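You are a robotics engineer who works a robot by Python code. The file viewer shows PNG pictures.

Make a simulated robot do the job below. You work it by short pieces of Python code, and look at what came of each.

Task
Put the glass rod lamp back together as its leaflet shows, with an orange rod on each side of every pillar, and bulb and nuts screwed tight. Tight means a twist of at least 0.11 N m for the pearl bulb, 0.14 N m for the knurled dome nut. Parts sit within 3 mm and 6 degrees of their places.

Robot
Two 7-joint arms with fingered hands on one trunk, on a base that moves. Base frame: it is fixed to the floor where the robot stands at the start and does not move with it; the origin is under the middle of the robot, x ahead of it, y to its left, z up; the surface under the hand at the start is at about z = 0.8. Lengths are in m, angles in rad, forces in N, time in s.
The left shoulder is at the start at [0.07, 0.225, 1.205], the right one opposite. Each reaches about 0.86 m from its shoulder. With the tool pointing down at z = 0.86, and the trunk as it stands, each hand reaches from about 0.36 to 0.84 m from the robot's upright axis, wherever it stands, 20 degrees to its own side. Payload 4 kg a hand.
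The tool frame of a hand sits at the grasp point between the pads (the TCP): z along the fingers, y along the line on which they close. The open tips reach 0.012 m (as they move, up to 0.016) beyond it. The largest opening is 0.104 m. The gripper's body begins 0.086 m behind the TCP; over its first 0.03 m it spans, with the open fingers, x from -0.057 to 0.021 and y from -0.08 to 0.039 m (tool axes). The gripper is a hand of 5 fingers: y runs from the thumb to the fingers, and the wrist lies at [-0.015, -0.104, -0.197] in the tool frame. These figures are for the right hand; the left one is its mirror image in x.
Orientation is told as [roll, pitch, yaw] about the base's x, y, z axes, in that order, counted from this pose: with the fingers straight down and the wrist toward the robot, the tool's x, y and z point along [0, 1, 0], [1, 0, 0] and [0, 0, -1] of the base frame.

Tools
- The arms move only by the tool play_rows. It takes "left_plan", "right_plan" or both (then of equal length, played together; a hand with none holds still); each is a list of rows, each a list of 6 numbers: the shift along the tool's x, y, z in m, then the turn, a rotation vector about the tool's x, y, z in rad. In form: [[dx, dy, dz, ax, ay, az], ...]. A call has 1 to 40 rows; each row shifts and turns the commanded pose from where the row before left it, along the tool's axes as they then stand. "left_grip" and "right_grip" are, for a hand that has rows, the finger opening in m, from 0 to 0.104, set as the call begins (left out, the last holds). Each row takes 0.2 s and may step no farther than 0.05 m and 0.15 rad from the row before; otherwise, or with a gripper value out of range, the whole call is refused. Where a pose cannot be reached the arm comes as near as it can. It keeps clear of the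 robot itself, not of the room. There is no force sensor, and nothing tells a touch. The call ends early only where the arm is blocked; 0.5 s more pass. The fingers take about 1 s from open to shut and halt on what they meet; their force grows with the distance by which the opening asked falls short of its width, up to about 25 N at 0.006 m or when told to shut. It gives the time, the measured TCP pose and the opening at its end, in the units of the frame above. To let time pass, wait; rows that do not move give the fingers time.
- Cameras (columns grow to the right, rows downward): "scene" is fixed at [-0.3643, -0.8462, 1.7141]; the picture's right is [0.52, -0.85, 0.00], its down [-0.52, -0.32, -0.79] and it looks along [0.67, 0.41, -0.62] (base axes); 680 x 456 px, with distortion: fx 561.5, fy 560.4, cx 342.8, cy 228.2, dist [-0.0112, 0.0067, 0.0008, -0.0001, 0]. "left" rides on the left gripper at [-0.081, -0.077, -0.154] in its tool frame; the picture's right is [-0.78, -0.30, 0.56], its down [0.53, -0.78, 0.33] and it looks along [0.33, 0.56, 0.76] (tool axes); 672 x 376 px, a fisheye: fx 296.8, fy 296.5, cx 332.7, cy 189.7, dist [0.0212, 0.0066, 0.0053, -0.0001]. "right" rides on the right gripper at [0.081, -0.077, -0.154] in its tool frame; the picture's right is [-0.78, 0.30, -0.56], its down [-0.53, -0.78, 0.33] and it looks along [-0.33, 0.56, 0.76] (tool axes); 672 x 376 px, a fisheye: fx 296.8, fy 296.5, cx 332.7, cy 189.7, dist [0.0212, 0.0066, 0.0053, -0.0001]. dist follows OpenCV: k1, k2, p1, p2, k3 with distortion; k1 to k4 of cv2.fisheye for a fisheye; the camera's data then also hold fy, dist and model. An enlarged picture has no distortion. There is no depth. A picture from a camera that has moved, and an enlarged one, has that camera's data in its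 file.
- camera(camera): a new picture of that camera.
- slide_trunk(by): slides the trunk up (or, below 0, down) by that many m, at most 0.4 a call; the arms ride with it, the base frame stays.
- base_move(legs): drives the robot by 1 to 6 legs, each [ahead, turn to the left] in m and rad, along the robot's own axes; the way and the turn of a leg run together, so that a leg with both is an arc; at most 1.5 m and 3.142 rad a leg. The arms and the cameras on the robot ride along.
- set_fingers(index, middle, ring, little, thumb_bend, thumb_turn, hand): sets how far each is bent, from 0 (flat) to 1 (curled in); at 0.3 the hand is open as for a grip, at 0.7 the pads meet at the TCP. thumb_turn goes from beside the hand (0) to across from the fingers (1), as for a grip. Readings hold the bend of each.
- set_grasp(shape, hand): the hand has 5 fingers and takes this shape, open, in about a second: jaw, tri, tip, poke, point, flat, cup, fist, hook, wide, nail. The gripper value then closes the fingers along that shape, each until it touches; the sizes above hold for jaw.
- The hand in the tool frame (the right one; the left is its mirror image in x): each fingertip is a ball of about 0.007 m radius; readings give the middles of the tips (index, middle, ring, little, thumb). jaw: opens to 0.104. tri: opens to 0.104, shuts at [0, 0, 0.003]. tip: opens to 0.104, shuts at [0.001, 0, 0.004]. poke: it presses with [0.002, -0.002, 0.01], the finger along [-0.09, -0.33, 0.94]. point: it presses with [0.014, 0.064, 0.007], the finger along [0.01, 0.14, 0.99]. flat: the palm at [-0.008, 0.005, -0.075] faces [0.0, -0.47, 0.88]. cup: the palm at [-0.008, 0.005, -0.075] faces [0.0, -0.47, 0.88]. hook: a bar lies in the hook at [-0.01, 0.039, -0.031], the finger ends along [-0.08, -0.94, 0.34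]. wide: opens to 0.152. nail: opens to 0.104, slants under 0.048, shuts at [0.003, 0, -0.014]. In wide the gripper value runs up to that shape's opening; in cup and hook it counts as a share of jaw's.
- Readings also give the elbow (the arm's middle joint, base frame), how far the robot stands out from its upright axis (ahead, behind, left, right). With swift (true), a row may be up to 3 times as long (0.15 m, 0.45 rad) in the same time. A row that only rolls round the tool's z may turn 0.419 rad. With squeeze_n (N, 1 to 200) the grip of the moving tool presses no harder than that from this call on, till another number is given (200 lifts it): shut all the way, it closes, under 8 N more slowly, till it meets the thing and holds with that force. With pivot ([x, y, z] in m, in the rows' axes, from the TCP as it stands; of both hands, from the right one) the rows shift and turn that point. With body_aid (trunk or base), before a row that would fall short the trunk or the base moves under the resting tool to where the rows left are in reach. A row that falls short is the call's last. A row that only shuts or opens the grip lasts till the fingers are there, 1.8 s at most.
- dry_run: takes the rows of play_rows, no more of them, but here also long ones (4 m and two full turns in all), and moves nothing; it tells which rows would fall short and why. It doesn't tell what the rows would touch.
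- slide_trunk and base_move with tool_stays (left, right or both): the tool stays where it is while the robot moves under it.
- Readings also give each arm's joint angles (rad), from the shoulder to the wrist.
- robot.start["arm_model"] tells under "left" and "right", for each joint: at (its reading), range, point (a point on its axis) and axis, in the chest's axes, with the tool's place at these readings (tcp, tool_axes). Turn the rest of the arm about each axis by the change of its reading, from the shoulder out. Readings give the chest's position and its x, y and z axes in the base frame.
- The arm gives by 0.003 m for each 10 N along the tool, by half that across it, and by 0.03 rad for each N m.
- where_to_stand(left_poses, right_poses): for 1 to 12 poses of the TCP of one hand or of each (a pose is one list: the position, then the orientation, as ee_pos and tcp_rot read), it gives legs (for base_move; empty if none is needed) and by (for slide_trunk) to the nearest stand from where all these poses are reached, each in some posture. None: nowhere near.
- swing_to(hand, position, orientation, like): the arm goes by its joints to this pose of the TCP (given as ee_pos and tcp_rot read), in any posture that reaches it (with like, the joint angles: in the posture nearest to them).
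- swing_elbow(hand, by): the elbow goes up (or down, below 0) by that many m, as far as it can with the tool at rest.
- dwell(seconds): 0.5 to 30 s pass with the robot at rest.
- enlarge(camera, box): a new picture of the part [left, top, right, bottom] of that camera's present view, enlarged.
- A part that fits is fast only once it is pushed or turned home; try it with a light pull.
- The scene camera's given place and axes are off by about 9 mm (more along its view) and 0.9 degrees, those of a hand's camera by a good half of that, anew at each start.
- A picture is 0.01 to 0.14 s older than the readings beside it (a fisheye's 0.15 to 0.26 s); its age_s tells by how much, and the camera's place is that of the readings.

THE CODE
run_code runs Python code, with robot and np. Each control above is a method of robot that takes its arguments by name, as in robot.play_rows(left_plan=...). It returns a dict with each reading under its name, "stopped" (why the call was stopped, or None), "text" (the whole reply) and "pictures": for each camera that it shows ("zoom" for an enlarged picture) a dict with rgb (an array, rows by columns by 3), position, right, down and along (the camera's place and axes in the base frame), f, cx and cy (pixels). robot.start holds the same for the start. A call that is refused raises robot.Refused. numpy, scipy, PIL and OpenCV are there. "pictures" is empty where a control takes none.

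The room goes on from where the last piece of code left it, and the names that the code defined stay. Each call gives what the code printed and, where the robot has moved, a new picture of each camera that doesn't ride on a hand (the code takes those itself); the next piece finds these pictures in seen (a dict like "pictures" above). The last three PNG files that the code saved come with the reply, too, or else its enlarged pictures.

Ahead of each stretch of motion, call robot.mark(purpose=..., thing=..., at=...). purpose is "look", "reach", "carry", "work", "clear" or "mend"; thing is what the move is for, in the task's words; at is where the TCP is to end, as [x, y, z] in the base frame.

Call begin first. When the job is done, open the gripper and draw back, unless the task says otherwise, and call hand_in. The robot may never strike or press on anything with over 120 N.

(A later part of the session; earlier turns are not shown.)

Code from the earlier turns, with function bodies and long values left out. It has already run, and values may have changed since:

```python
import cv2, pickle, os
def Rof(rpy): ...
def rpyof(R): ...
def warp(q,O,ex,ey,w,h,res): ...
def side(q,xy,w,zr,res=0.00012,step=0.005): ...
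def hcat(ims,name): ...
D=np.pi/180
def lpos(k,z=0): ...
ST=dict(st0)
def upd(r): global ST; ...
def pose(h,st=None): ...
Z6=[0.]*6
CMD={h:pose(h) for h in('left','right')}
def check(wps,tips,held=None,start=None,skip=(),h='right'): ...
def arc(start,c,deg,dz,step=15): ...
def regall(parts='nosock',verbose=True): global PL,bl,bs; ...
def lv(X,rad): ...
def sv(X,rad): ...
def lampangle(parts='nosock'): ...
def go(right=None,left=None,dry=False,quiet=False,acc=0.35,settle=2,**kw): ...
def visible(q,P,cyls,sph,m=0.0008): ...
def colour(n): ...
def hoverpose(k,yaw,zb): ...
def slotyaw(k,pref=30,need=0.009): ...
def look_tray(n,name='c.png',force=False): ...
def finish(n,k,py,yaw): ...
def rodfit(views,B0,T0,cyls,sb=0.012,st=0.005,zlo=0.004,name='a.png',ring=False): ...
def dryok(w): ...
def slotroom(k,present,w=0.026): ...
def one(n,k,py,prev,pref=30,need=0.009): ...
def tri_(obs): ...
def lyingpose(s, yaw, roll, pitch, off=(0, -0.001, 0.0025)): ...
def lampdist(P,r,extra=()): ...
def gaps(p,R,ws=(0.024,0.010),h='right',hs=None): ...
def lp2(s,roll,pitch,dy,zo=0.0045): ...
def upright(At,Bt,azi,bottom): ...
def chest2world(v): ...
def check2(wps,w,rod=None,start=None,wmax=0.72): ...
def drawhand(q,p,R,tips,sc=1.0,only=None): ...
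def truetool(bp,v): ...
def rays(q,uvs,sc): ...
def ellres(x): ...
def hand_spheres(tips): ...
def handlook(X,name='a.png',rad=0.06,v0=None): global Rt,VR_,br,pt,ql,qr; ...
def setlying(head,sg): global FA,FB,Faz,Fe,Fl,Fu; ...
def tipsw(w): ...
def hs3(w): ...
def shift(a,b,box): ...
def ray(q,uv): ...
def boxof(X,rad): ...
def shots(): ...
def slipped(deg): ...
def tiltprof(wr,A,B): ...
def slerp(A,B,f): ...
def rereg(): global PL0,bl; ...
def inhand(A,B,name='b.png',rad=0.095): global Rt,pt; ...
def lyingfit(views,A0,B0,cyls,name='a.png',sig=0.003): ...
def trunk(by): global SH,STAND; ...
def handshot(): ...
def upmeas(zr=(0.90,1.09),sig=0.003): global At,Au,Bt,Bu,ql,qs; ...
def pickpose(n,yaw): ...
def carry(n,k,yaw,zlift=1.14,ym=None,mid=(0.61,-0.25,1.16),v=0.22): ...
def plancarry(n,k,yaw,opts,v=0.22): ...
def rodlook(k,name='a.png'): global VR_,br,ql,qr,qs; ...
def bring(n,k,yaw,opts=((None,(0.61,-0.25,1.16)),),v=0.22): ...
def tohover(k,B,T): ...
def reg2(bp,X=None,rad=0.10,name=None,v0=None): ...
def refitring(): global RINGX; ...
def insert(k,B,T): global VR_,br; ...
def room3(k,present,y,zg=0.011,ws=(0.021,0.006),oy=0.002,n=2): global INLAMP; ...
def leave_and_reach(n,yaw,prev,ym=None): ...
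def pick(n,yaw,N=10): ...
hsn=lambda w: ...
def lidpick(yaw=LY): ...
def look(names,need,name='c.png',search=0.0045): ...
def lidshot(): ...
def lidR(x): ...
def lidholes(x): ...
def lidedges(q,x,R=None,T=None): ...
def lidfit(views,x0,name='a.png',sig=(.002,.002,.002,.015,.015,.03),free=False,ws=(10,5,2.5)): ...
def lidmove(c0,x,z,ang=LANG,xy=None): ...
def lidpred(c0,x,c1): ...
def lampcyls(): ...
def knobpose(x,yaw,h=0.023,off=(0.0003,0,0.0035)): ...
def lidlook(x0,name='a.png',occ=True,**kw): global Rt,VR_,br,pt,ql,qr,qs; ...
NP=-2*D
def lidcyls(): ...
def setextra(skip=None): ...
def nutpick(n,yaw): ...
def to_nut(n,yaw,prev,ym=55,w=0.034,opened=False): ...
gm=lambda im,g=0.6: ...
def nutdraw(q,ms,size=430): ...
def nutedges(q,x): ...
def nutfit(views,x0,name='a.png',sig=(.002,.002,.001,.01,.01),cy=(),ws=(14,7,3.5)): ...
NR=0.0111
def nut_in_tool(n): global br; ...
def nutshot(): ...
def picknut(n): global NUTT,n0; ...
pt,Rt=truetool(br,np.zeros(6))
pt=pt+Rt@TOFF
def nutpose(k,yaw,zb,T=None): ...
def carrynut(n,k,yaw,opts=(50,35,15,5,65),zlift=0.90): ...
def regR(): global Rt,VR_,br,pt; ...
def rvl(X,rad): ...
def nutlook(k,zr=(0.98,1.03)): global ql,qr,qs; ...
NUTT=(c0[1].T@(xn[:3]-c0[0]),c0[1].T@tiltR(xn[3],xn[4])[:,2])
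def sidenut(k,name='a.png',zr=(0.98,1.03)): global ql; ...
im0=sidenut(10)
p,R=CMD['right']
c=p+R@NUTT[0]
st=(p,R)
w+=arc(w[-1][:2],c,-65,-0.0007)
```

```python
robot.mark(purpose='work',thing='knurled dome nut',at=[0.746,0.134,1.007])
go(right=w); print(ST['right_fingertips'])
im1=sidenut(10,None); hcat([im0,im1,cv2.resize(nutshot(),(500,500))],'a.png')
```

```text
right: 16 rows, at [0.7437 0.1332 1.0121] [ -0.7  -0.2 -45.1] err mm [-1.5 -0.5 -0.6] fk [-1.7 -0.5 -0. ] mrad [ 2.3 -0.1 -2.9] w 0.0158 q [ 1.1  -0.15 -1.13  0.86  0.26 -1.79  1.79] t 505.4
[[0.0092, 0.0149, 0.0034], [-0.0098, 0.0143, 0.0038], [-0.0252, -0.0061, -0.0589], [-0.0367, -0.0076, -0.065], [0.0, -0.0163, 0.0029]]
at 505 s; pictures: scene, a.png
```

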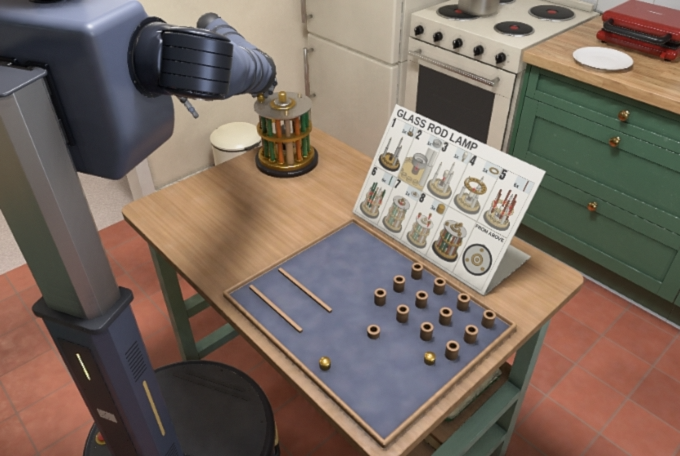

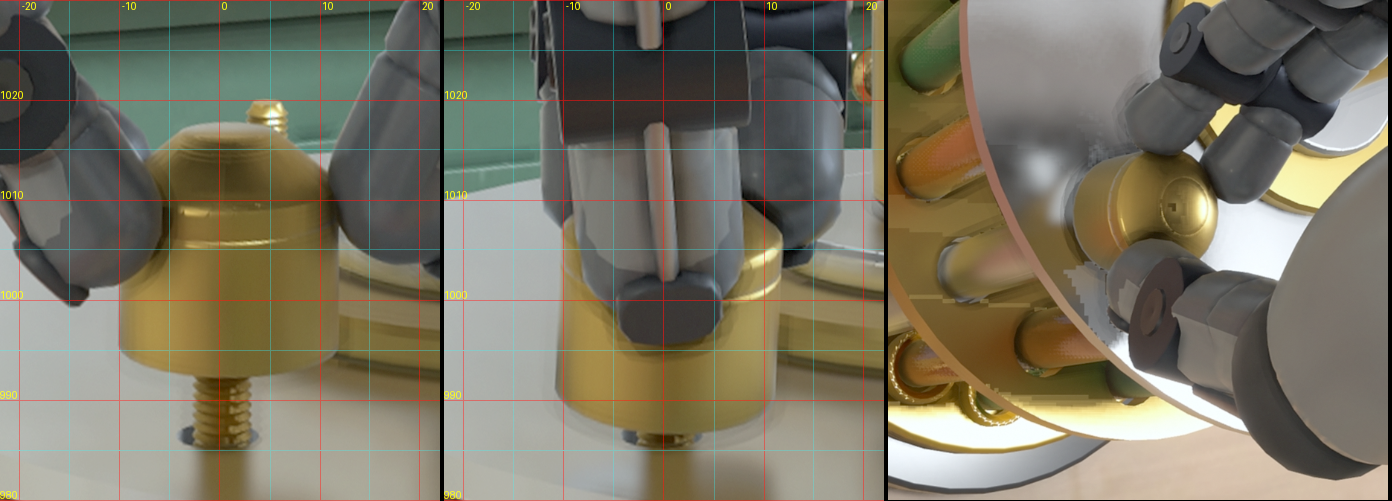

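```python
regall(verbose=False); im=regR(); c=lpos(10,0.9903)
ql,qs,qr=lv(c+[0,0,0.006],0.028),sv(c,0.07),rvl(c+[0,0,0.006],0.028)
x=nutfit([ql,qr],np.r_[c,0,0],'c.png',sig=(.0015,.0015,.001,.03,.03),cy=lidcyls()[1:],ws=(12,6,3)); print('nut off stud',np.round((x[:2]-lpos(10)[:2])*1000,1),'bottom',round(x[2],4),'tilt',np.round(x[3:]/D,1))
print('true-cmd',np.round((pt-CMD['right'][0])*1000,1),pt)
hcat([gm(side(q,lpos(10),0.022,(0.98,1.03),0.0001),0.7) for q in(ql,qs,qr)],'a.png')
```

```text
scores [0.73 0.73 0.73 0.73 0.73] [-0.001   0.0006 -0.0002 -0.0002 -0.0003  0.002 ]
scores [0.24 0.22 0.21 0.21 0.2 ] [ 0.0001 -0.0004  0.0001 -0.0003 -0.0044]
nut off stud [ 0.1 -0.4] bottom 0.9904 tilt [-0.5 -4.1]
true-cmd [-2.1 -1.  -0.7] [0.7431 0.1327 1.012 ]
at 505 s; pictures: c.png, a.png
```

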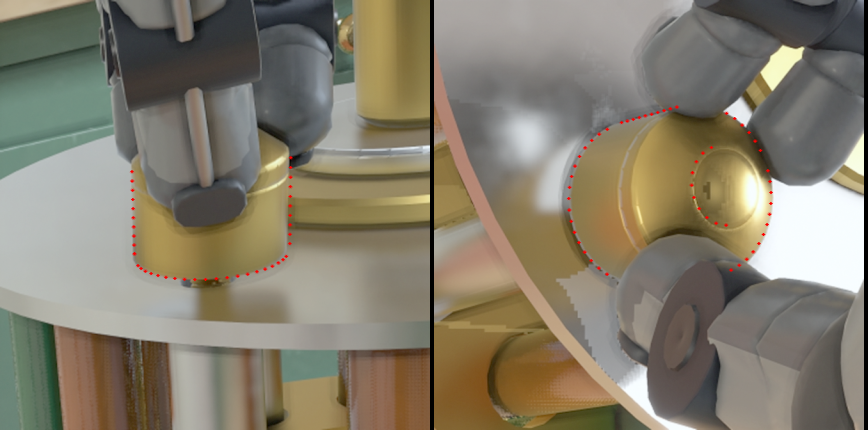

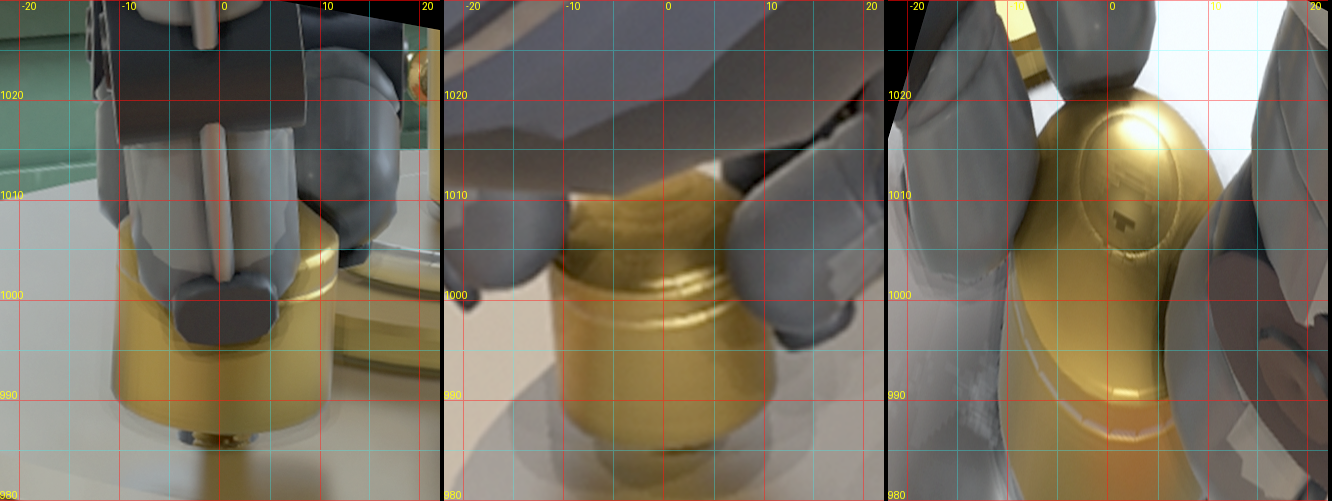

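```python
p,R=CMD['right']; CMD['right']=(p+np.array([-0.0018,-0.0006,-0.0004]),R)
GC=np.array([0.0003,-0.0003,0.0035])
def gp(k,yaw,zt,off=(0,0)):
    R=Rof([0,NP*0.5,yaw*D]); return np.r_[lpos(k)[:2]+np.array(off),zt]-R@GC,R
def sweep(k,y0,y1,z0,z1,first=15,zfrac=1.0):
    n=int(np.ceil(abs(y1-y0)/first)); return [(*gp(k,y0+(y1-y0)*f,z0+(z1-z0)*min(1,f/zfrac)),0.2,0) for f in np.linspace(0,1,n+1)[1:]]
setextra(10)
zt=0.9904+0.0115
for y1 in (75,85,95):
    w=sweep(10,-45,y1,1.008,zt); print(y1,dryok(w)); check(w,tipsw(0.027))
    w2=sweep(10,y1,-45,zt,zt-0.0015); check(w2,tipsw(0.015),start=w[-1][:2])
```

```text
75 True
17 rows; wrist 0.524 0.595 clear mm 8.2 th row 16 leaflet 0.286 other hand 0.101
17 rows; wrist 0.525 0.601 clear mm 4.0 th row 16 leaflet 0.288 other hand 0.103
85 True
18 rows; wrist 0.524 0.595 clear mm 6.6 th row 17 leaflet 0.283 other hand 0.094
18 rows; wrist 0.525 0.601 clear mm 4.0 th row 17 leaflet 0.283 other hand 0.1
95 True
19 rows; wrist 0.524 0.603 clear mm 5.7 th row 18 leaflet 0.283 other hand 0.09
19 rows; wrist 0.525 0.601 clear mm 4.0 th row 18 leaflet 0.283 other hand 0.095
at 505 s; pictures: scene
```

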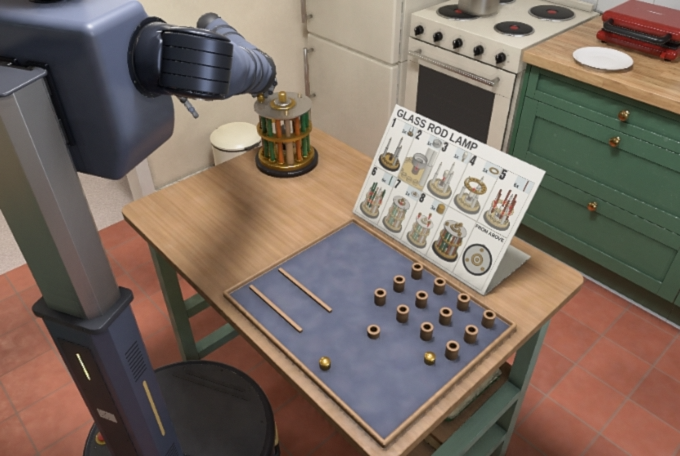

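```python
w=sweep(10,-45,90,1.0085,zt)
upd(robot.play_rows(right_plan=[Z6],right_grip=0.027))
go(right=w); print(ST['right_fingertips'])
def look3(k,zb,name='a.png'):
    global ql,qs,qr
    regall(verbose=False); im=regR(); c=lpos(k,zb)
    ql,qs,qr=lv(c+[0,0,0.006],0.028),sv(c,0.07),rvl(c+[0,0,0.006],0.028)
    x=nutfit([ql,qr],np.r_[c,0,0],'c.png',sig=(.0015,.0015,.001,.03,.03),cy=lidcyls()[1:],ws=(12,6,3)); print('nut off stud',np.round((x[:2]-lpos(k)[:2])*1000,1),'bottom',round(x[2],4),'tilt',np.round(x[3:]/D,1))
    print('true-cmd',np.round((pt-CMD['right'][0])*1000,1),pt,'nut in tool',np.round(Rt.T@(x[:3]+[0,0,0.0115]-pt)*1000,1))
    hcat([gm(side(q,lpos(k),0.022,(0.98,1.03),0.0001),0.7) for q in(ql,qs)]+[cv2.resize(nutshot(),(500,500))],name); return x
x=look3(10,0.9904)
```

```text
right: 21 rows, at [0.7473 0.1344 1.0056] [ 0.3 -1.1 90.1] err mm [1.1 0.1 0.2] fk [ 0.4 -1.3 -0.5] mrad [2.5 5.  1.3] w 0.0274 q [ 1.16  0.23 -1.22  0.89  1.62 -1.05 -0.91] t 511.0
[[0.009, 0.0209, 0.0035], [-0.0088, 0.0212, 0.0047], [-0.0234, -0.0063, -0.0563], [-0.0361, -0.0077, -0.0613], [-0.0004, -0.0213, 0.003]]
scores [0.51 0.44 0.36 0.28 0.11] [ 0.0018  0.0021  0.0005 -0.0002 -0.0023 -0.0008]
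scores [0.4  0.31 0.31 0.31 0.3 ] [ 0.0001  0.0006 -0.0007 -0.0001  0.    ]
nut off stud [0.1 0.5] bottom 0.9897 tilt [-0.2  0. ]
true-cmd [ 0.9  2.1 -0.7] [0.7471 0.1364 1.0047] nut in tool [ 1.  -1.9  3.4]
at 511 s; pictures: scene, c.png, a.png
```

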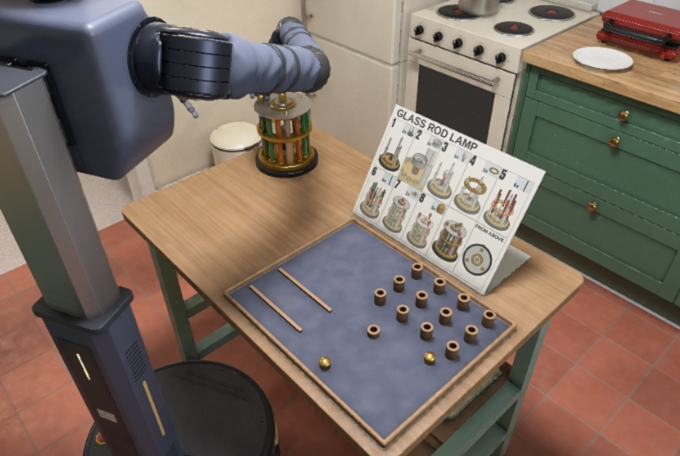

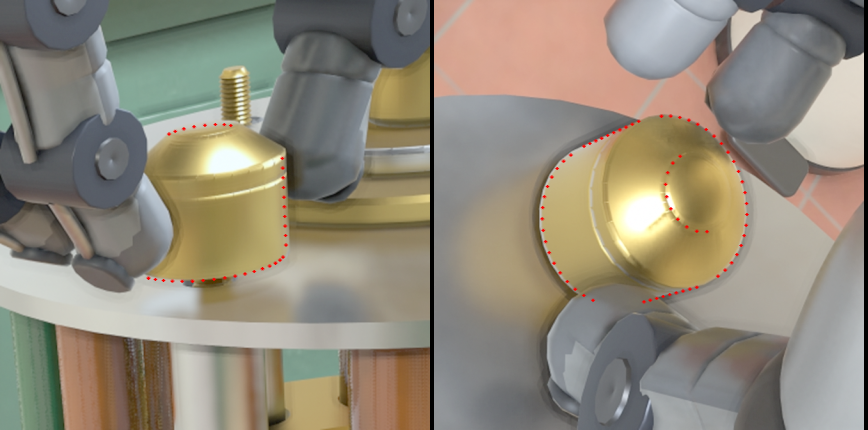

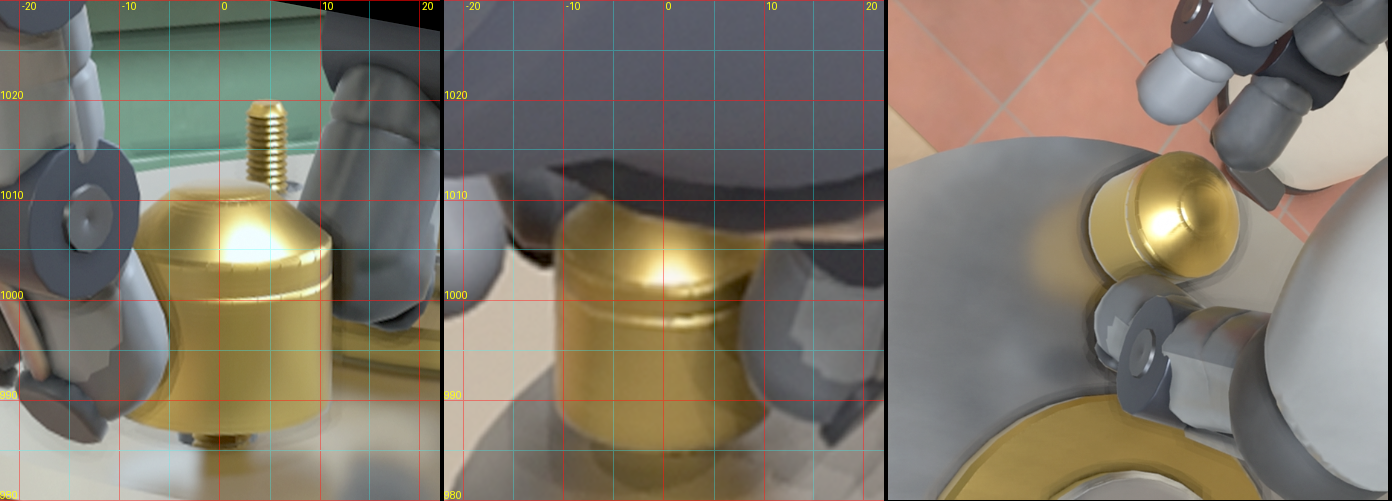

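```python
upd(robot.play_rows(right_plan=[Z6,Z6],right_grip=0.015,squeeze_n=12)); f=ST['right_fingertips']; print(ST['right_gripper_width'],f[0],f[1],f[4])
w=sweep(10,90,-45,zt-0.0005,zt-0.002)
go(right=w); f=ST['right_fingertips']; print(f[0],f[1],f[4])
x=look3(10,0.989)
```

```text
0.0174 [0.0087, 0.0134, 0.0034] [-0.0094, 0.0131, 0.003] [-0.0006, -0.0161, 0.0016]
right: 21 rows, at [0.7457 0.1336 1.0025] [  0.1  -0.9 -45.1] err mm [-0.2 -0.1 -0.9] fk [-0.4 -0.2  0.5] mrad [ 1.7  0.3 -1.6] w 0.0182 q [ 1.21 -0.11 -1.43  0.84  0.56 -1.71  1.93] t 517.1
[0.0073, 0.0148, 0.0042] [-0.009, 0.0135, 0.0015] [0.0005, -0.0152, 0.0018]
scores [0.79 0.73 0.72 0.72 0.72] [-0.001   0.0012 -0.0008 -0.0002 -0.0003  0.002 ]
scores [0.32 0.3  0.3  0.29 0.28] [-0.0003 -0.      0.0004  0.0007  0.0001]
nut off stud [-0.3 -0. ] bottom 0.9894 tilt [1.2 0.3]
true-cmd [-1.2 -0.7 -1.3] [0.7447 0.133  1.0021] nut in tool [ 1.4 -0.1  1.2]
at 517 s; pictures: scene, c.png, a.png
```

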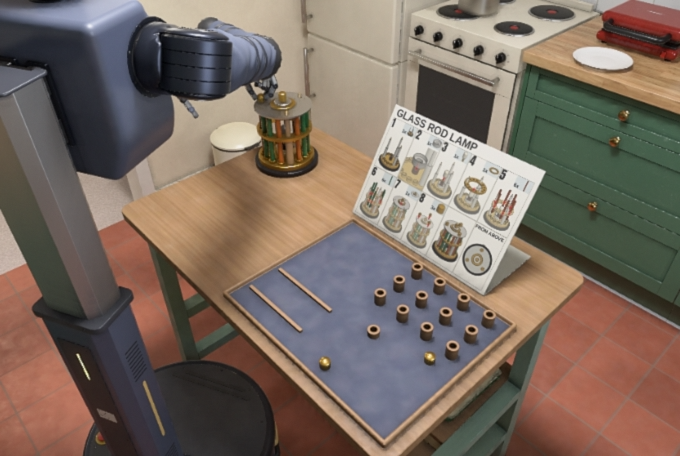

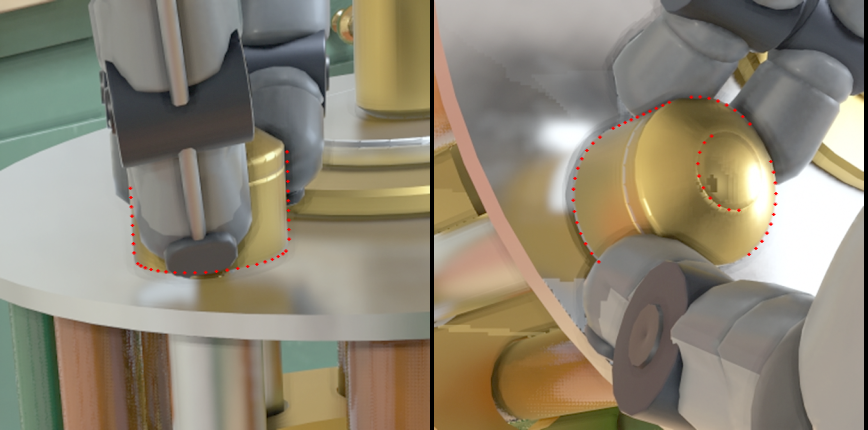

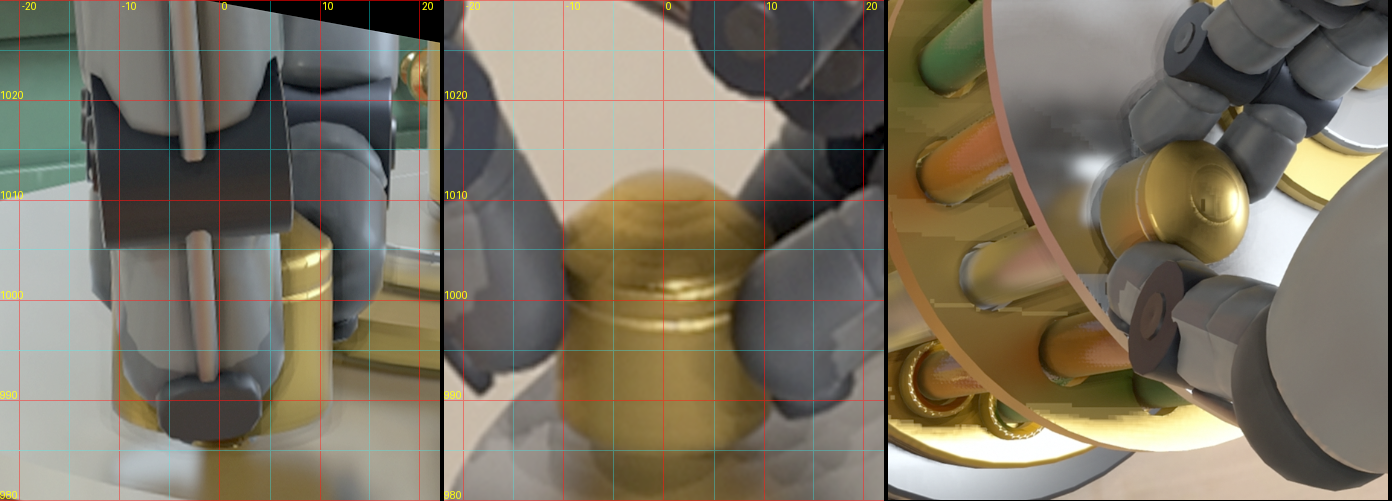

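```python
def sides(k):
    regall(verbose=False); c=lpos(k,0.998); a,b=lv(c,0.028),sv(c,0.07)
    return [side(q,lpos(k),0.022,(0.98,1.03),0.0001) for q in(a,b)]
def raws(k):
    regall(verbose=False); c=lpos(k,0.998); out=[]
    for q in (lv(c,0.028),sv(c,0.07)):
        xy=lpos(k); d=np.r_[np.array(xy[:2])-q['position'][:2],0]; d/=np.linalg.norm(d); ex=np.cross(d,[0,0,1.])
        out.append(warp(q,[xy[0],xy[1],0],ex,np.array([0,0,1.]),(-0.022,0.022),(0.98,1.03),0.0001))
    return out
A0=raws(10); print([a.shape for a in A0])
def stroke(k,ya,yb,z0,z1,wo=0.027,wc=0.015,sq=12,off=(0,0)):
    y=rpyof(CMD['right'][1])[2]/D; zc=(CMD['right'][0]+CMD['right'][1]@GC)[2]
    w=sweep(k,y,ya,zc,z0); w2=sweep(k,ya,yb,z0,z1)
    upd(robot.play_rows(right_plan=[Z6],right_grip=wo)); go(right=w,settle=1,quiet=True)
    upd(robot.play_rows(right_plan=[Z6],right_grip=wc,squeeze_n=sq)); f=ST['right_fingertips']; print('grip',ST['right_gripper_width'],f[0],f[1],f[4])
    go(right=w2,settle=1); f=ST['right_fingertips']; print('end ',ST['right_gripper_width'],f[0],f[1],f[4])
stroke(10,90,-45,1.0018,1.0010)
A1=raws(10); hcat([gm(a,0.7) for a in(A0[0],A1[0],A0[1],A1[1])],'a.png')
```

```text
[(501, 440, 3), (501, 440, 3)]
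grip 0.0176 [0.0079, 0.0135, 0.0028] [-0.0089, 0.0129, 0.0024] [0.0013, -0.017, 0.0017]
right: 20 rows, at [0.7464 0.1318 1.005 ] [  0.5  -1.  -44.9] err mm [ 0.5 -1.9  0.5] fk [ 1.  -0.8  2. ] mrad [ 6.  -6.7  2.6] w 0.0161 q [ 1.25 -0.1  -1.52  0.86  0.66 -1.69  1.97] t 528.4
end  0.0161 [0.0081, 0.0138, 0.0035] [-0.0089, 0.0126, 0.0036] [0.0001, -0.0158, 0.0027]
at 528 s; pictures: scene, a.png
```

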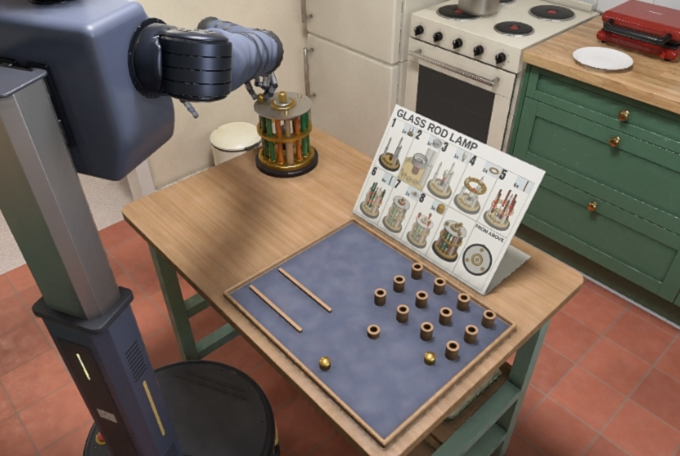

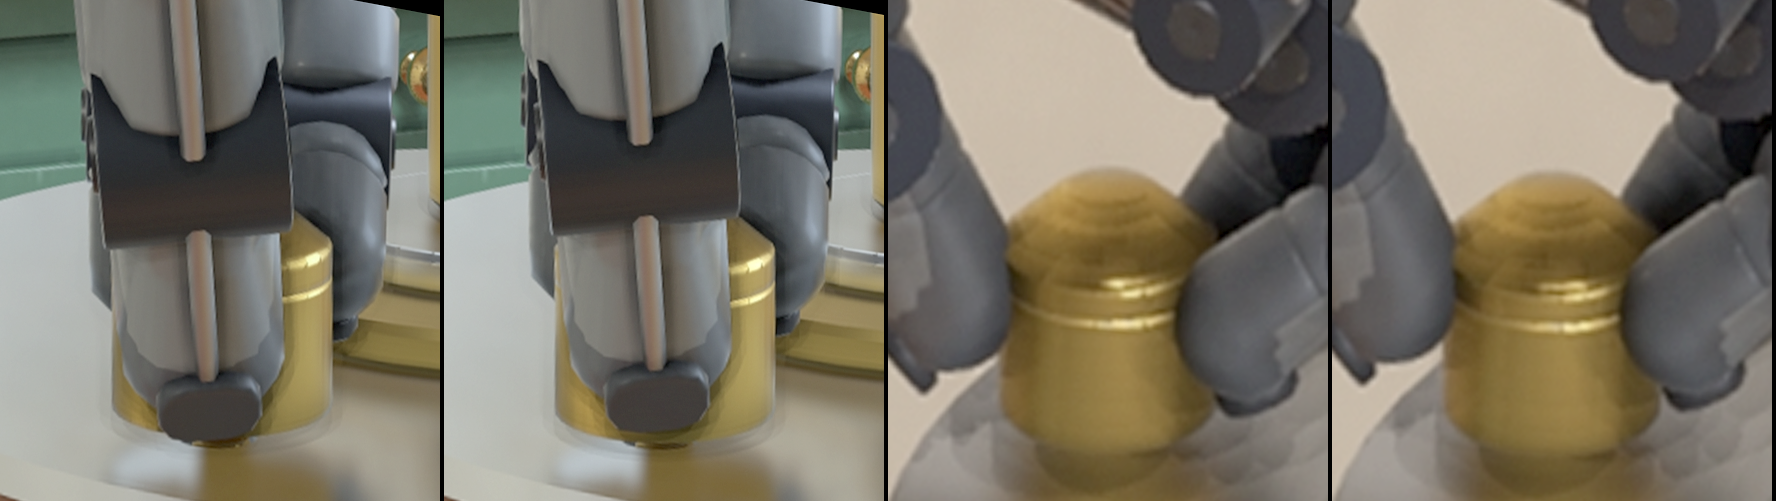

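```python
print('left',shift(A0[0],A1[0],(300,235,335,400)),shift(A0[0],A1[0],(275,400,335,440)))
print('scene',shift(A0[1],A1[1],(140,160,280,340)),shift(A0[1],A1[1],(130,300,270,345)))
q=ql; print(q['position'])
```

```text
left [-1.0682  4.9546] [-8.5694  9.4162]
scene [0.862  3.2303] [1.8814 3.2921]
[0.5306 0.3123 1.0738]
at 528 s; pictures: none, as the robot has not moved
```

```python
print(lampangle())
for ya,yb in ((100,-50),(110,-55),(120,-60),(130,-65)):
    w=sweep(10,-45,ya,1.001,1.001); print(ya,dryok(w)); check(w,tipsw(0.026))
    w2=sweep(10,-45,yb,1.001,1.001); print(yb,dryok(w2)); check(w2,tipsw(0.026))
```

```text
(array([-0.11,  0.1 ,  0.11]), np.float64(0.37))
100 True
20 rows; wrist 0.525 0.612 clear mm 3.7 f1 row 0 leaflet 0.283 other hand 0.089
-50 True
2 rows; wrist 0.606 0.61 clear mm 3.3 f1 row 1 leaflet 0.34 other hand 0.101
110 True
21 rows; wrist 0.525 0.631 clear mm 3.7 f1 row 0 leaflet 0.282 other hand 0.087
-55 True
3 rows; wrist 0.606 0.619 clear mm 1.8 f1 row 2 leaflet 0.338 other hand 0.099
120 True
22 rows; wrist 0.525 0.649 clear mm 3.7 f1 row 0 leaflet 0.282 other hand 0.087
-60 True
4 rows; wrist 0.605 0.628 clear mm 1.2 f1 row 3 leaflet 0.337 other hand 0.098
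130 False
24 rows; wrist 0.525 0.666 clear mm 3.7 f1 row 0 leaflet 0.282 other hand 0.087
-65 True
5 rows; wrist 0.605 0.638 clear mm 1.3 f1 row 2 leaflet 0.336 other hand 0.096
at 528 s; pictures: scene, 1727_zoom.png
```

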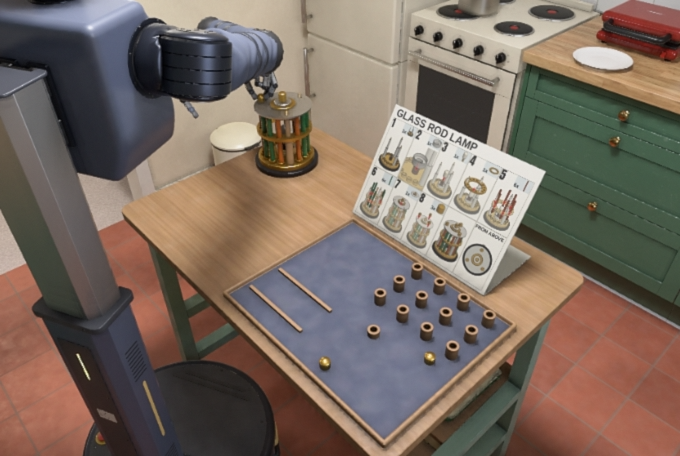

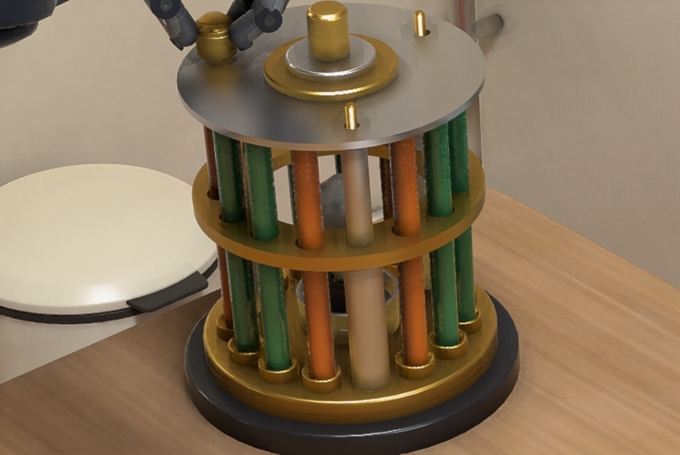

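```python
BX=(150,165,270,335); prev=A1; tot=0.37
for i,(z0,z1) in enumerate(((1.0012,1.0007),(1.0008,1.0003),(1.0005,1.0001))):
    stroke(10,105,-50,z0,z1)
    A=raws(10); s=shift(prev[1],A[1],BX); tot+=s[1]/10; print('advance',np.round(s/10,2),'total',round(tot,2)); prev=A
    if s[1]<2: break
hcat([gm(a,0.7) for a in(A0[0],A[0],A0[1],A[1])],'a.png')
```

```text
grip 0.0181 [0.0073, 0.0143, 0.004] [-0.0089, 0.0139, 0.0027] [0.0002, -0.0156, 0.0018]
right: 22 rows, at [0.7452 0.1328 1.004 ] [ -0.1  -0.8 -50.1] err mm [-0.6 -0.9 -0.2] fk [-1.1  0.8  0.2] mrad [ 2.   3.  -2.4] w 0.015 q [ 1.28 -0.15 -1.57  0.77  0.74 -1.7   2.03] t 540.9
end  0.015 [0.0084, 0.0141, 0.0038] [-0.0088, 0.0137, 0.0029] [0.0015, -0.0168, 0.0034]
advance [-0.34  0.48] total 0.85
grip 0.0189 [0.0078, 0.0152, 0.0028] [-0.0096, 0.0138, 0.003] [-0.0003, -0.0165, 0.0027]
right: 22 rows, at [0.7452 0.1334 1.0046] [ -0.1  -1.1 -50.1] err mm [-0.6 -0.3  0.8] fk [-0.2 -0.1  1.5] mrad [-1.8 -0.2 -1.4] w 0.0165 q [ 1.29 -0.16 -1.6   0.75  0.78 -1.68  2.04] t 552.8
end  0.0165 [0.0081, 0.015, 0.0041] [-0.0096, 0.0138, 0.003] [-0.0003, -0.0165, 0.0027]
advance [0.12 0.37] total 1.21
grip 0.0183 [0.0082, 0.0142, 0.0022] [-0.0083, 0.013, 0.0033] [-0.0002, -0.0155, 0.0029]
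right: 22 rows, at [0.7458 0.1334 1.0039] [ -0.1  -0.7 -50. ] err mm [-0.  -0.3  0.3] fk [-1.   0.3 -0.2] mrad [ 3.5  4.3 -0.4] w 0.0167 q [ 1.31 -0.15 -1.64  0.76  0.82 -1.67  2.05] t 564.9
end  0.0167 [0.0087, 0.015, 0.0038] [-0.0094, 0.0136, 0.0033] [0.0006, -0.0149, 0.0029]
advance [-0.12  0.42] total 1.63
at 565 s; pictures: scene, a.png
```

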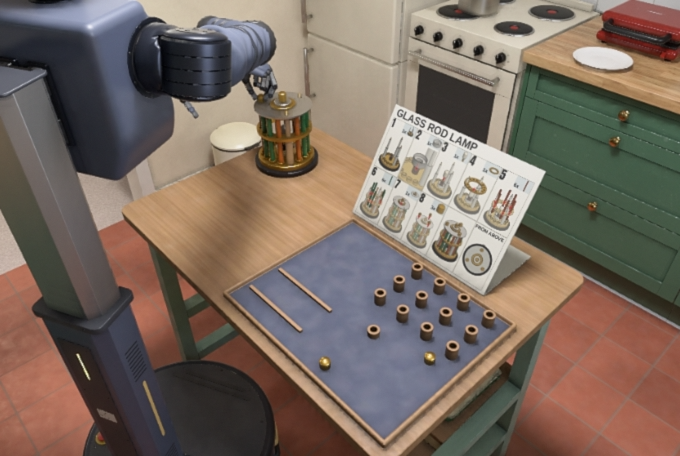

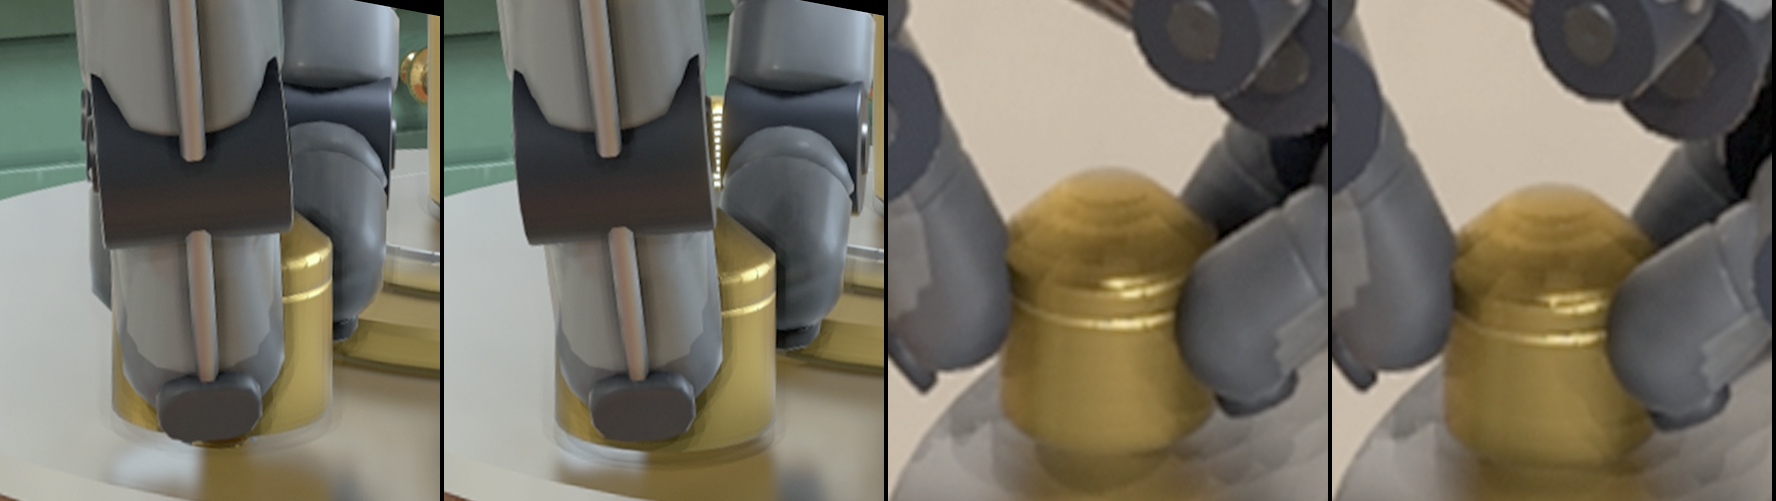

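```python
for i,(z0,z1) in enumerate(((1.0002,0.9999),(1.0000,0.9998))):
    stroke(10,105,-50,z0,z1)
    A=raws(10); s=shift(prev[1],A[1],BX); tot+=s[1]/10; print('advance',np.round(s/10,2),'total',round(tot,2),'from A0',shift(A0[1],A[1],BX)); prev=A
    if s[1]<3: break
hcat([gm(a,0.7) for a in(A0[0],A[0],A0[1],A[1])],'a.png')
```

```text
grip 0.0173 [0.0089, 0.0142, 0.0028] [-0.0088, 0.0125, 0.0025] [0.0002, -0.0153, 0.0034]
right: 22 rows, at [0.7459 0.1344 1.0025] [  0.2  -0.7 -50. ] err mm [ 0.1  0.7 -0.9] fk [-0.3 -1.5 -0.1] mrad [ 5.3  0.6 -0.3] w 0.0165 q [ 1.3  -0.15 -1.63  0.76  0.81 -1.67  2.05] t 577.1
end  0.0165 [0.0094, 0.015, 0.0029] [-0.0089, 0.014, 0.0035] [0.0002, -0.0153, 0.0034]
advance [0.03 0.42] total 2.05 from A0 [-2.146  19.8263]
grip 0.0181 [0.0079, 0.0141, 0.0022] [-0.0089, 0.0135, 0.0025] [0.0002, -0.016, 0.0038]
right: 22 rows, at [0.7455 0.1334 1.0028] [  0.2  -1.  -49.9] err mm [-0.3 -0.3 -0.5] fk [0.2 1.4 0.4] mrad [ 1.5 -2.6  1.7] w 0.016 q [ 1.32 -0.15 -1.66  0.76  0.84 -1.66  2.06] t 589.3
end  0.016 [0.0092, 0.0138, 0.0039] [-0.0092, 0.0129, 0.0022] [0.0014, -0.0154, 0.0025]
advance [0.19 0.38] total 2.43 from A0 [ 0.3182 23.5271]
at 589 s; pictures: scene, a.png
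```

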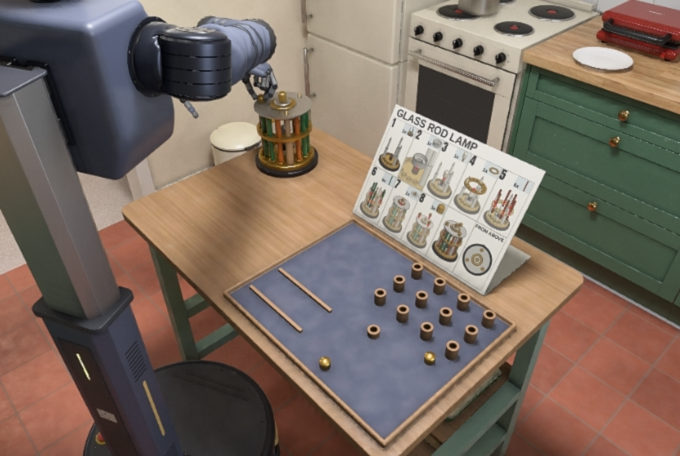

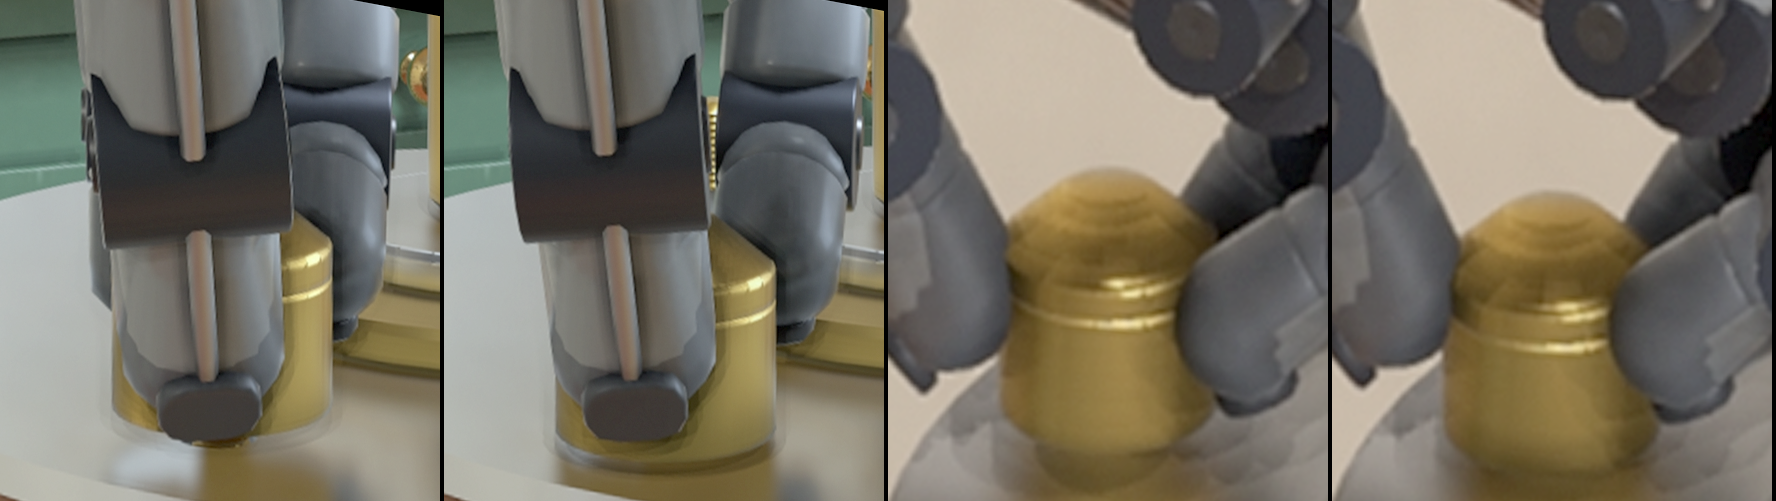

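```python
stroke(10,105,-50,0.9998,0.9996)
A=raws(10); s=shift(prev[1],A[1],BX); tot+=s[1]/10; print('advance',np.round(s/10,2),'total',round(tot,2),'from A0',shift(A0[1],A[1],BX))
hcat([gm(a,0.7) for a in(prev[0],A[0],prev[1],A[1])],'a.png'); prev=A
```

```text
grip 0.0201 [0.0078, 0.0138, 0.003] [-0.0081, 0.0126, 0.0028] [-0.0001, -0.0163, 0.0016]
right: 22 rows, at [0.7457 0.1344 1.0032] [  0.2  -0.7 -49.6] err mm [-0.1  0.7  0.1] fk [-1.2  2.3  0.7] mrad [6.7 0.5 6.7] w 0.0174 q [ 1.31 -0.15 -1.64  0.77  0.82 -1.66  2.05] t 600.9
end  0.0174 [0.0097, 0.0134, 0.003] [-0.0085, 0.0149, 0.0033] [0.0009, -0.0148, 0.0021]
advance [-0.06  0.45] total 2.88 from A0 [-0.044  27.8649]
at 601 s; pictures: scene, a.png
```

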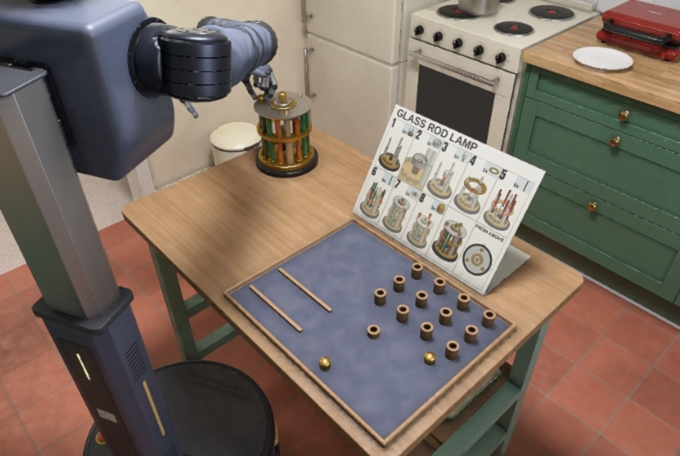

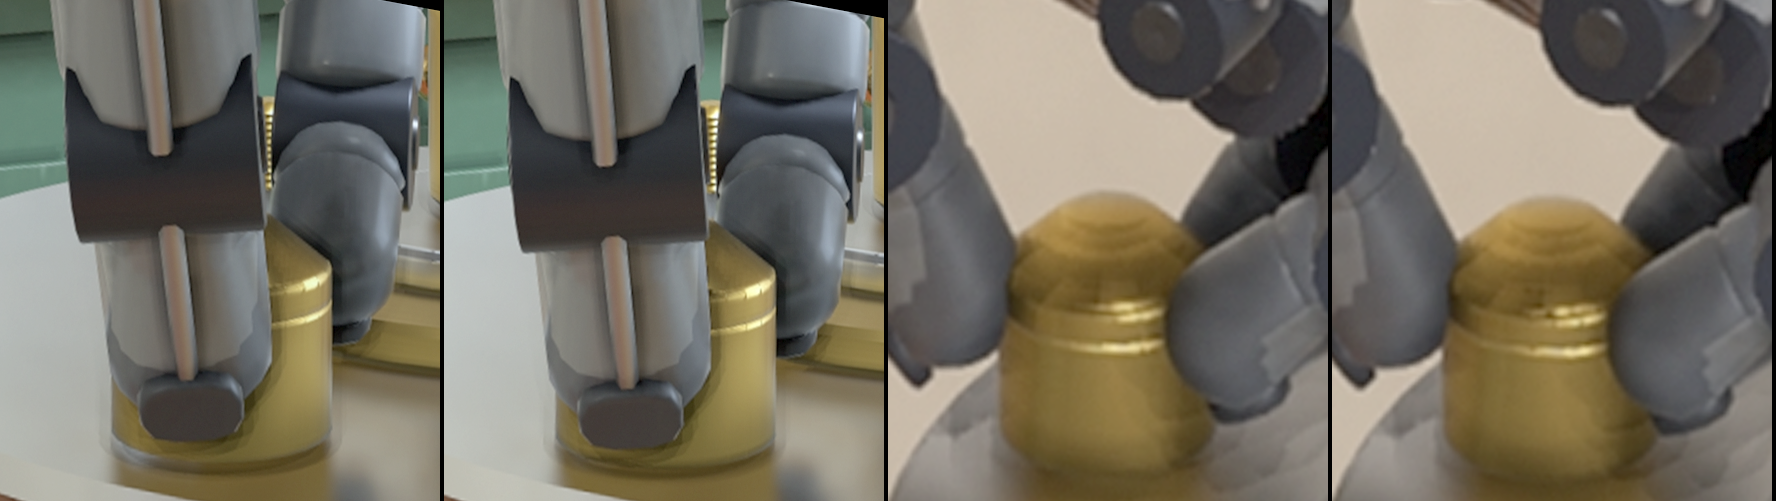

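```python
def back(k,ya,z0,wo=0.027):
    y=rpyof(CMD['right'][1])[2]/D; zc=(CMD['right'][0]+CMD['right'][1]@GC)[2]
    upd(robot.play_rows(right_plan=[Z6],right_grip=wo)); go(right=sweep(k,y,ya,zc,z0),settle=1,quiet=True)
def shut(wc,sq,n=1):
    upd(robot.play_rows(right_plan=[Z6]*n,right_grip=wc,squeeze_n=sq)); f=ST['right_fingertips']; print('grip',ST['right_gripper_width'],f[0],f[1],f[4])
def turn(k,yb,z1,settle=1):
    y=rpyof(CMD['right'][1])[2]/D; zc=(CMD['right'][0]+CMD['right'][1]@GC)[2]
    go(right=sweep(k,y,yb,zc,z1),settle=settle); f=ST['right_fingertips']; print('end ',ST['right_gripper_width'],f[0],f[1],f[4])
back(10,105,0.9993); shut(0.0142,18,2)
B0=raws(10); h0=nutshot()
turn(10,45,0.9992)
B1=raws(10); h1=nutshot()
hcat([gm(B0[0],0.7),gm(B1[0],0.7),cv2.resize(h0,(500,500)),cv2.resize(h1,(500,500))],'a.png')
```

```text
grip 0.0166 [0.0092, 0.0127, 0.0026] [-0.0092, 0.0117, 0.0017] [0.0002, -0.0161, 0.0022]
right: 11 rows, at [0.7454 0.1327 1.0022] [ 0.3 -1.1 45.3] err mm [-0.9 -1.3 -0.5] fk [ 0.7 -1.2 -3. ] mrad [6.  2.5 5.7] w 0.0173 q [ 1.45  0.34 -1.87  1.31  1.12 -0.64  0.68] t 610.9
end  0.0173 [0.0075, 0.0145, 0.0033] [-0.0088, 0.0124, 0.003] [-0.0016, -0.016, 0.0018]
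at 611 s; pictures: scene, a.png
```

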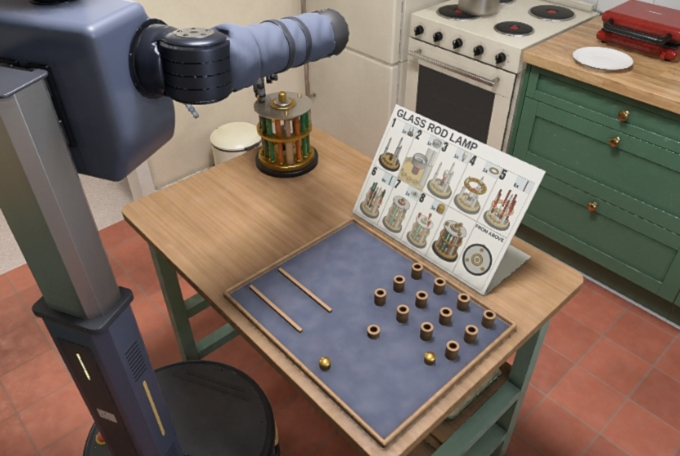

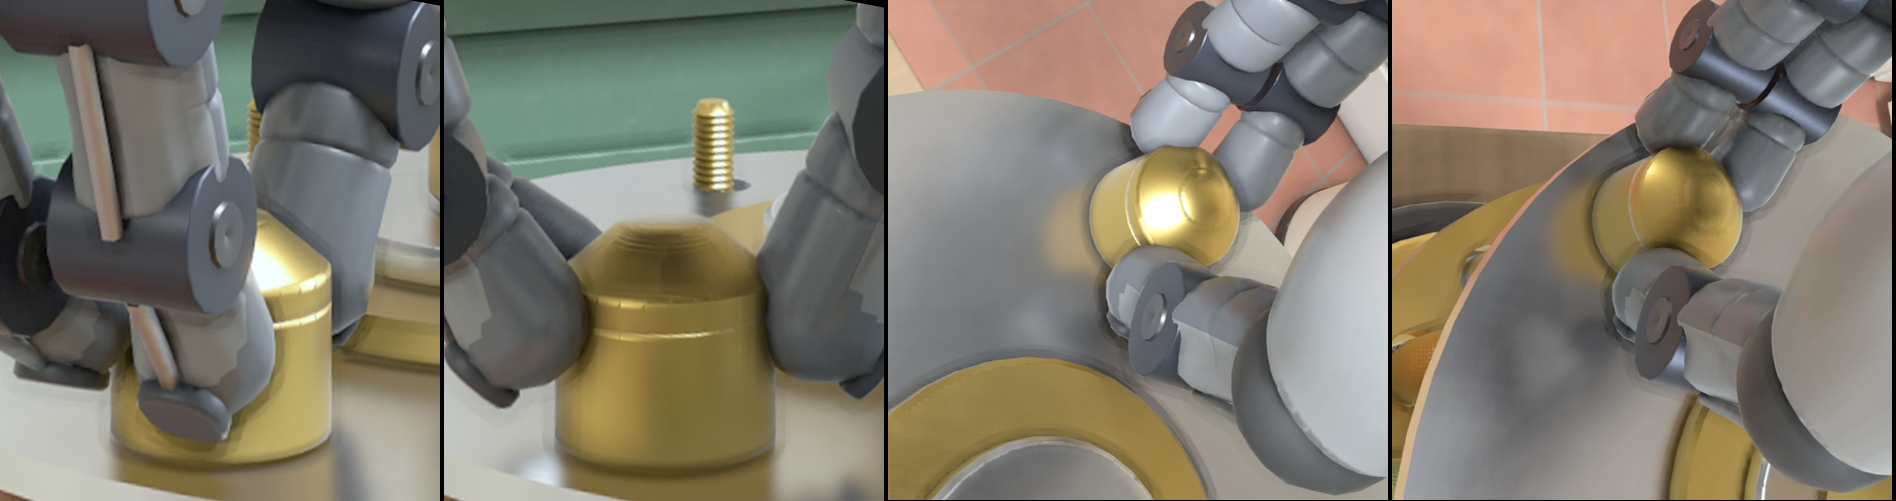

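```python
def facets(k,z=1.0020,cam='left'):
    regall(verbose=False); c=lpos(k,z); q=lv(c,0.015) if cam=='left' else sv(c,0.05); xy=lpos(k)
    a0=np.arctan2(q['position'][1]-xy[1],q['position'][0]-xy[0]); A_=a0+np.linspace(-75,75,900)*D; Z=np.linspace(z+0.005,z-0.005,200)
    P=np.stack([xy[0]+NR*np.cos(A_)[None]+0*Z[:,None],xy[1]+NR*np.sin(A_)[None]+0*Z[:,None],Z[:,None]+0*A_[None]],-1)
    d=P-q['position']; u=q['cx']+q['f']*(d@q['right'])/(d@q['along']); v=q['cy']+q['f']*(d@q['down'])/(d@q['along'])
    return cv2.remap(q['rgb'],u.astype('float32'),v.astype('float32'),cv2.INTER_CUBIC)
F0=facets(10); from PIL import Image; Image.fromarray(gm(F0,0.7)).save('a.png'); print(shift(B0[0],B1[0],(285,290,325,345)))
```

```text
[-18.194   26.3239]
at 611 s; pictures: a.png
```

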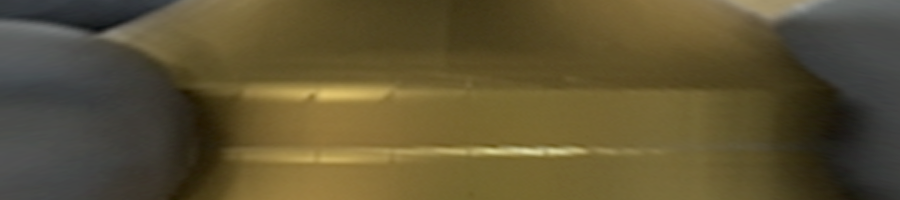

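```python
turn(10,13,0.9992,settle=2)
F1=facets(10); B2=raws(10); h2=nutshot()
Image.fromarray(gm(np.vstack([F0,F1]),0.7)).save('b.png')
hcat([gm(B1[0],0.7),gm(B2[0],0.7),cv2.resize(h1,(500,500)),cv2.resize(h2,(500,500))],'a.png'); print(shift(B1[0],B2[0],(170,205,270,250)))
```

```text
right: 8 rows, at [0.7466 0.1329 1.0026] [ 0.1 -1.3 13. ] err mm [ 0.4 -0.9 -0.1] fk [ 0.6 -1.8  0. ] mrad [ 3.  -4.   0.1] w 0.0173 q [ 1.4   0.25 -1.82  1.34  0.78 -1.04  1.4 ] t 612.6
end  0.0173 [0.0075, 0.0145, 0.0033] [-0.009, 0.0135, 0.0031] [-0.0016, -0.016, 0.0018]
Traceback (most recent call last):
  File "code239", line 4, in <module>
    hcat([gm(B1[0],0.7),gm(B2[0],0.7),cv2.resize(h1,(500,500)),cv2.resize(h2,(500,500))],'a.png'); print(shift(B1[0],B2[0],(170,205,270,250)))
                                                                                                         ~~~~~^^^^^^^^^^^^^^^^^^^^^^^^^^^^^^^
  File "code144", line 8, in shift
    m=np.zeros(a.shape[:2],'uint8'); m[y0:y1,x0:x1]=1; W=np.eye(2,3,dtype='float32'); _,W=cv2.findTransformECC(g(a),g(b),W,cv2.MOTION_TRANSLATION,(3,100,1e-6),m); return W[:,2]
                                                                                          ~~~~~~~~~~~~~~~~~~~~^^^^^^^^^^^^^^^^^^^^^^^^^^^^^^^^^^^^^^^^^^^^^^^^^^^
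cv2.error: OpenCV(4.12.0) /io/opencv/modules/video/src/ecc.cpp:574: error: (-7:Iterations do not converge) NaN encountered. in function 'findTransformECC'
at 613 s; pictures: scene, b.png, a.png
```

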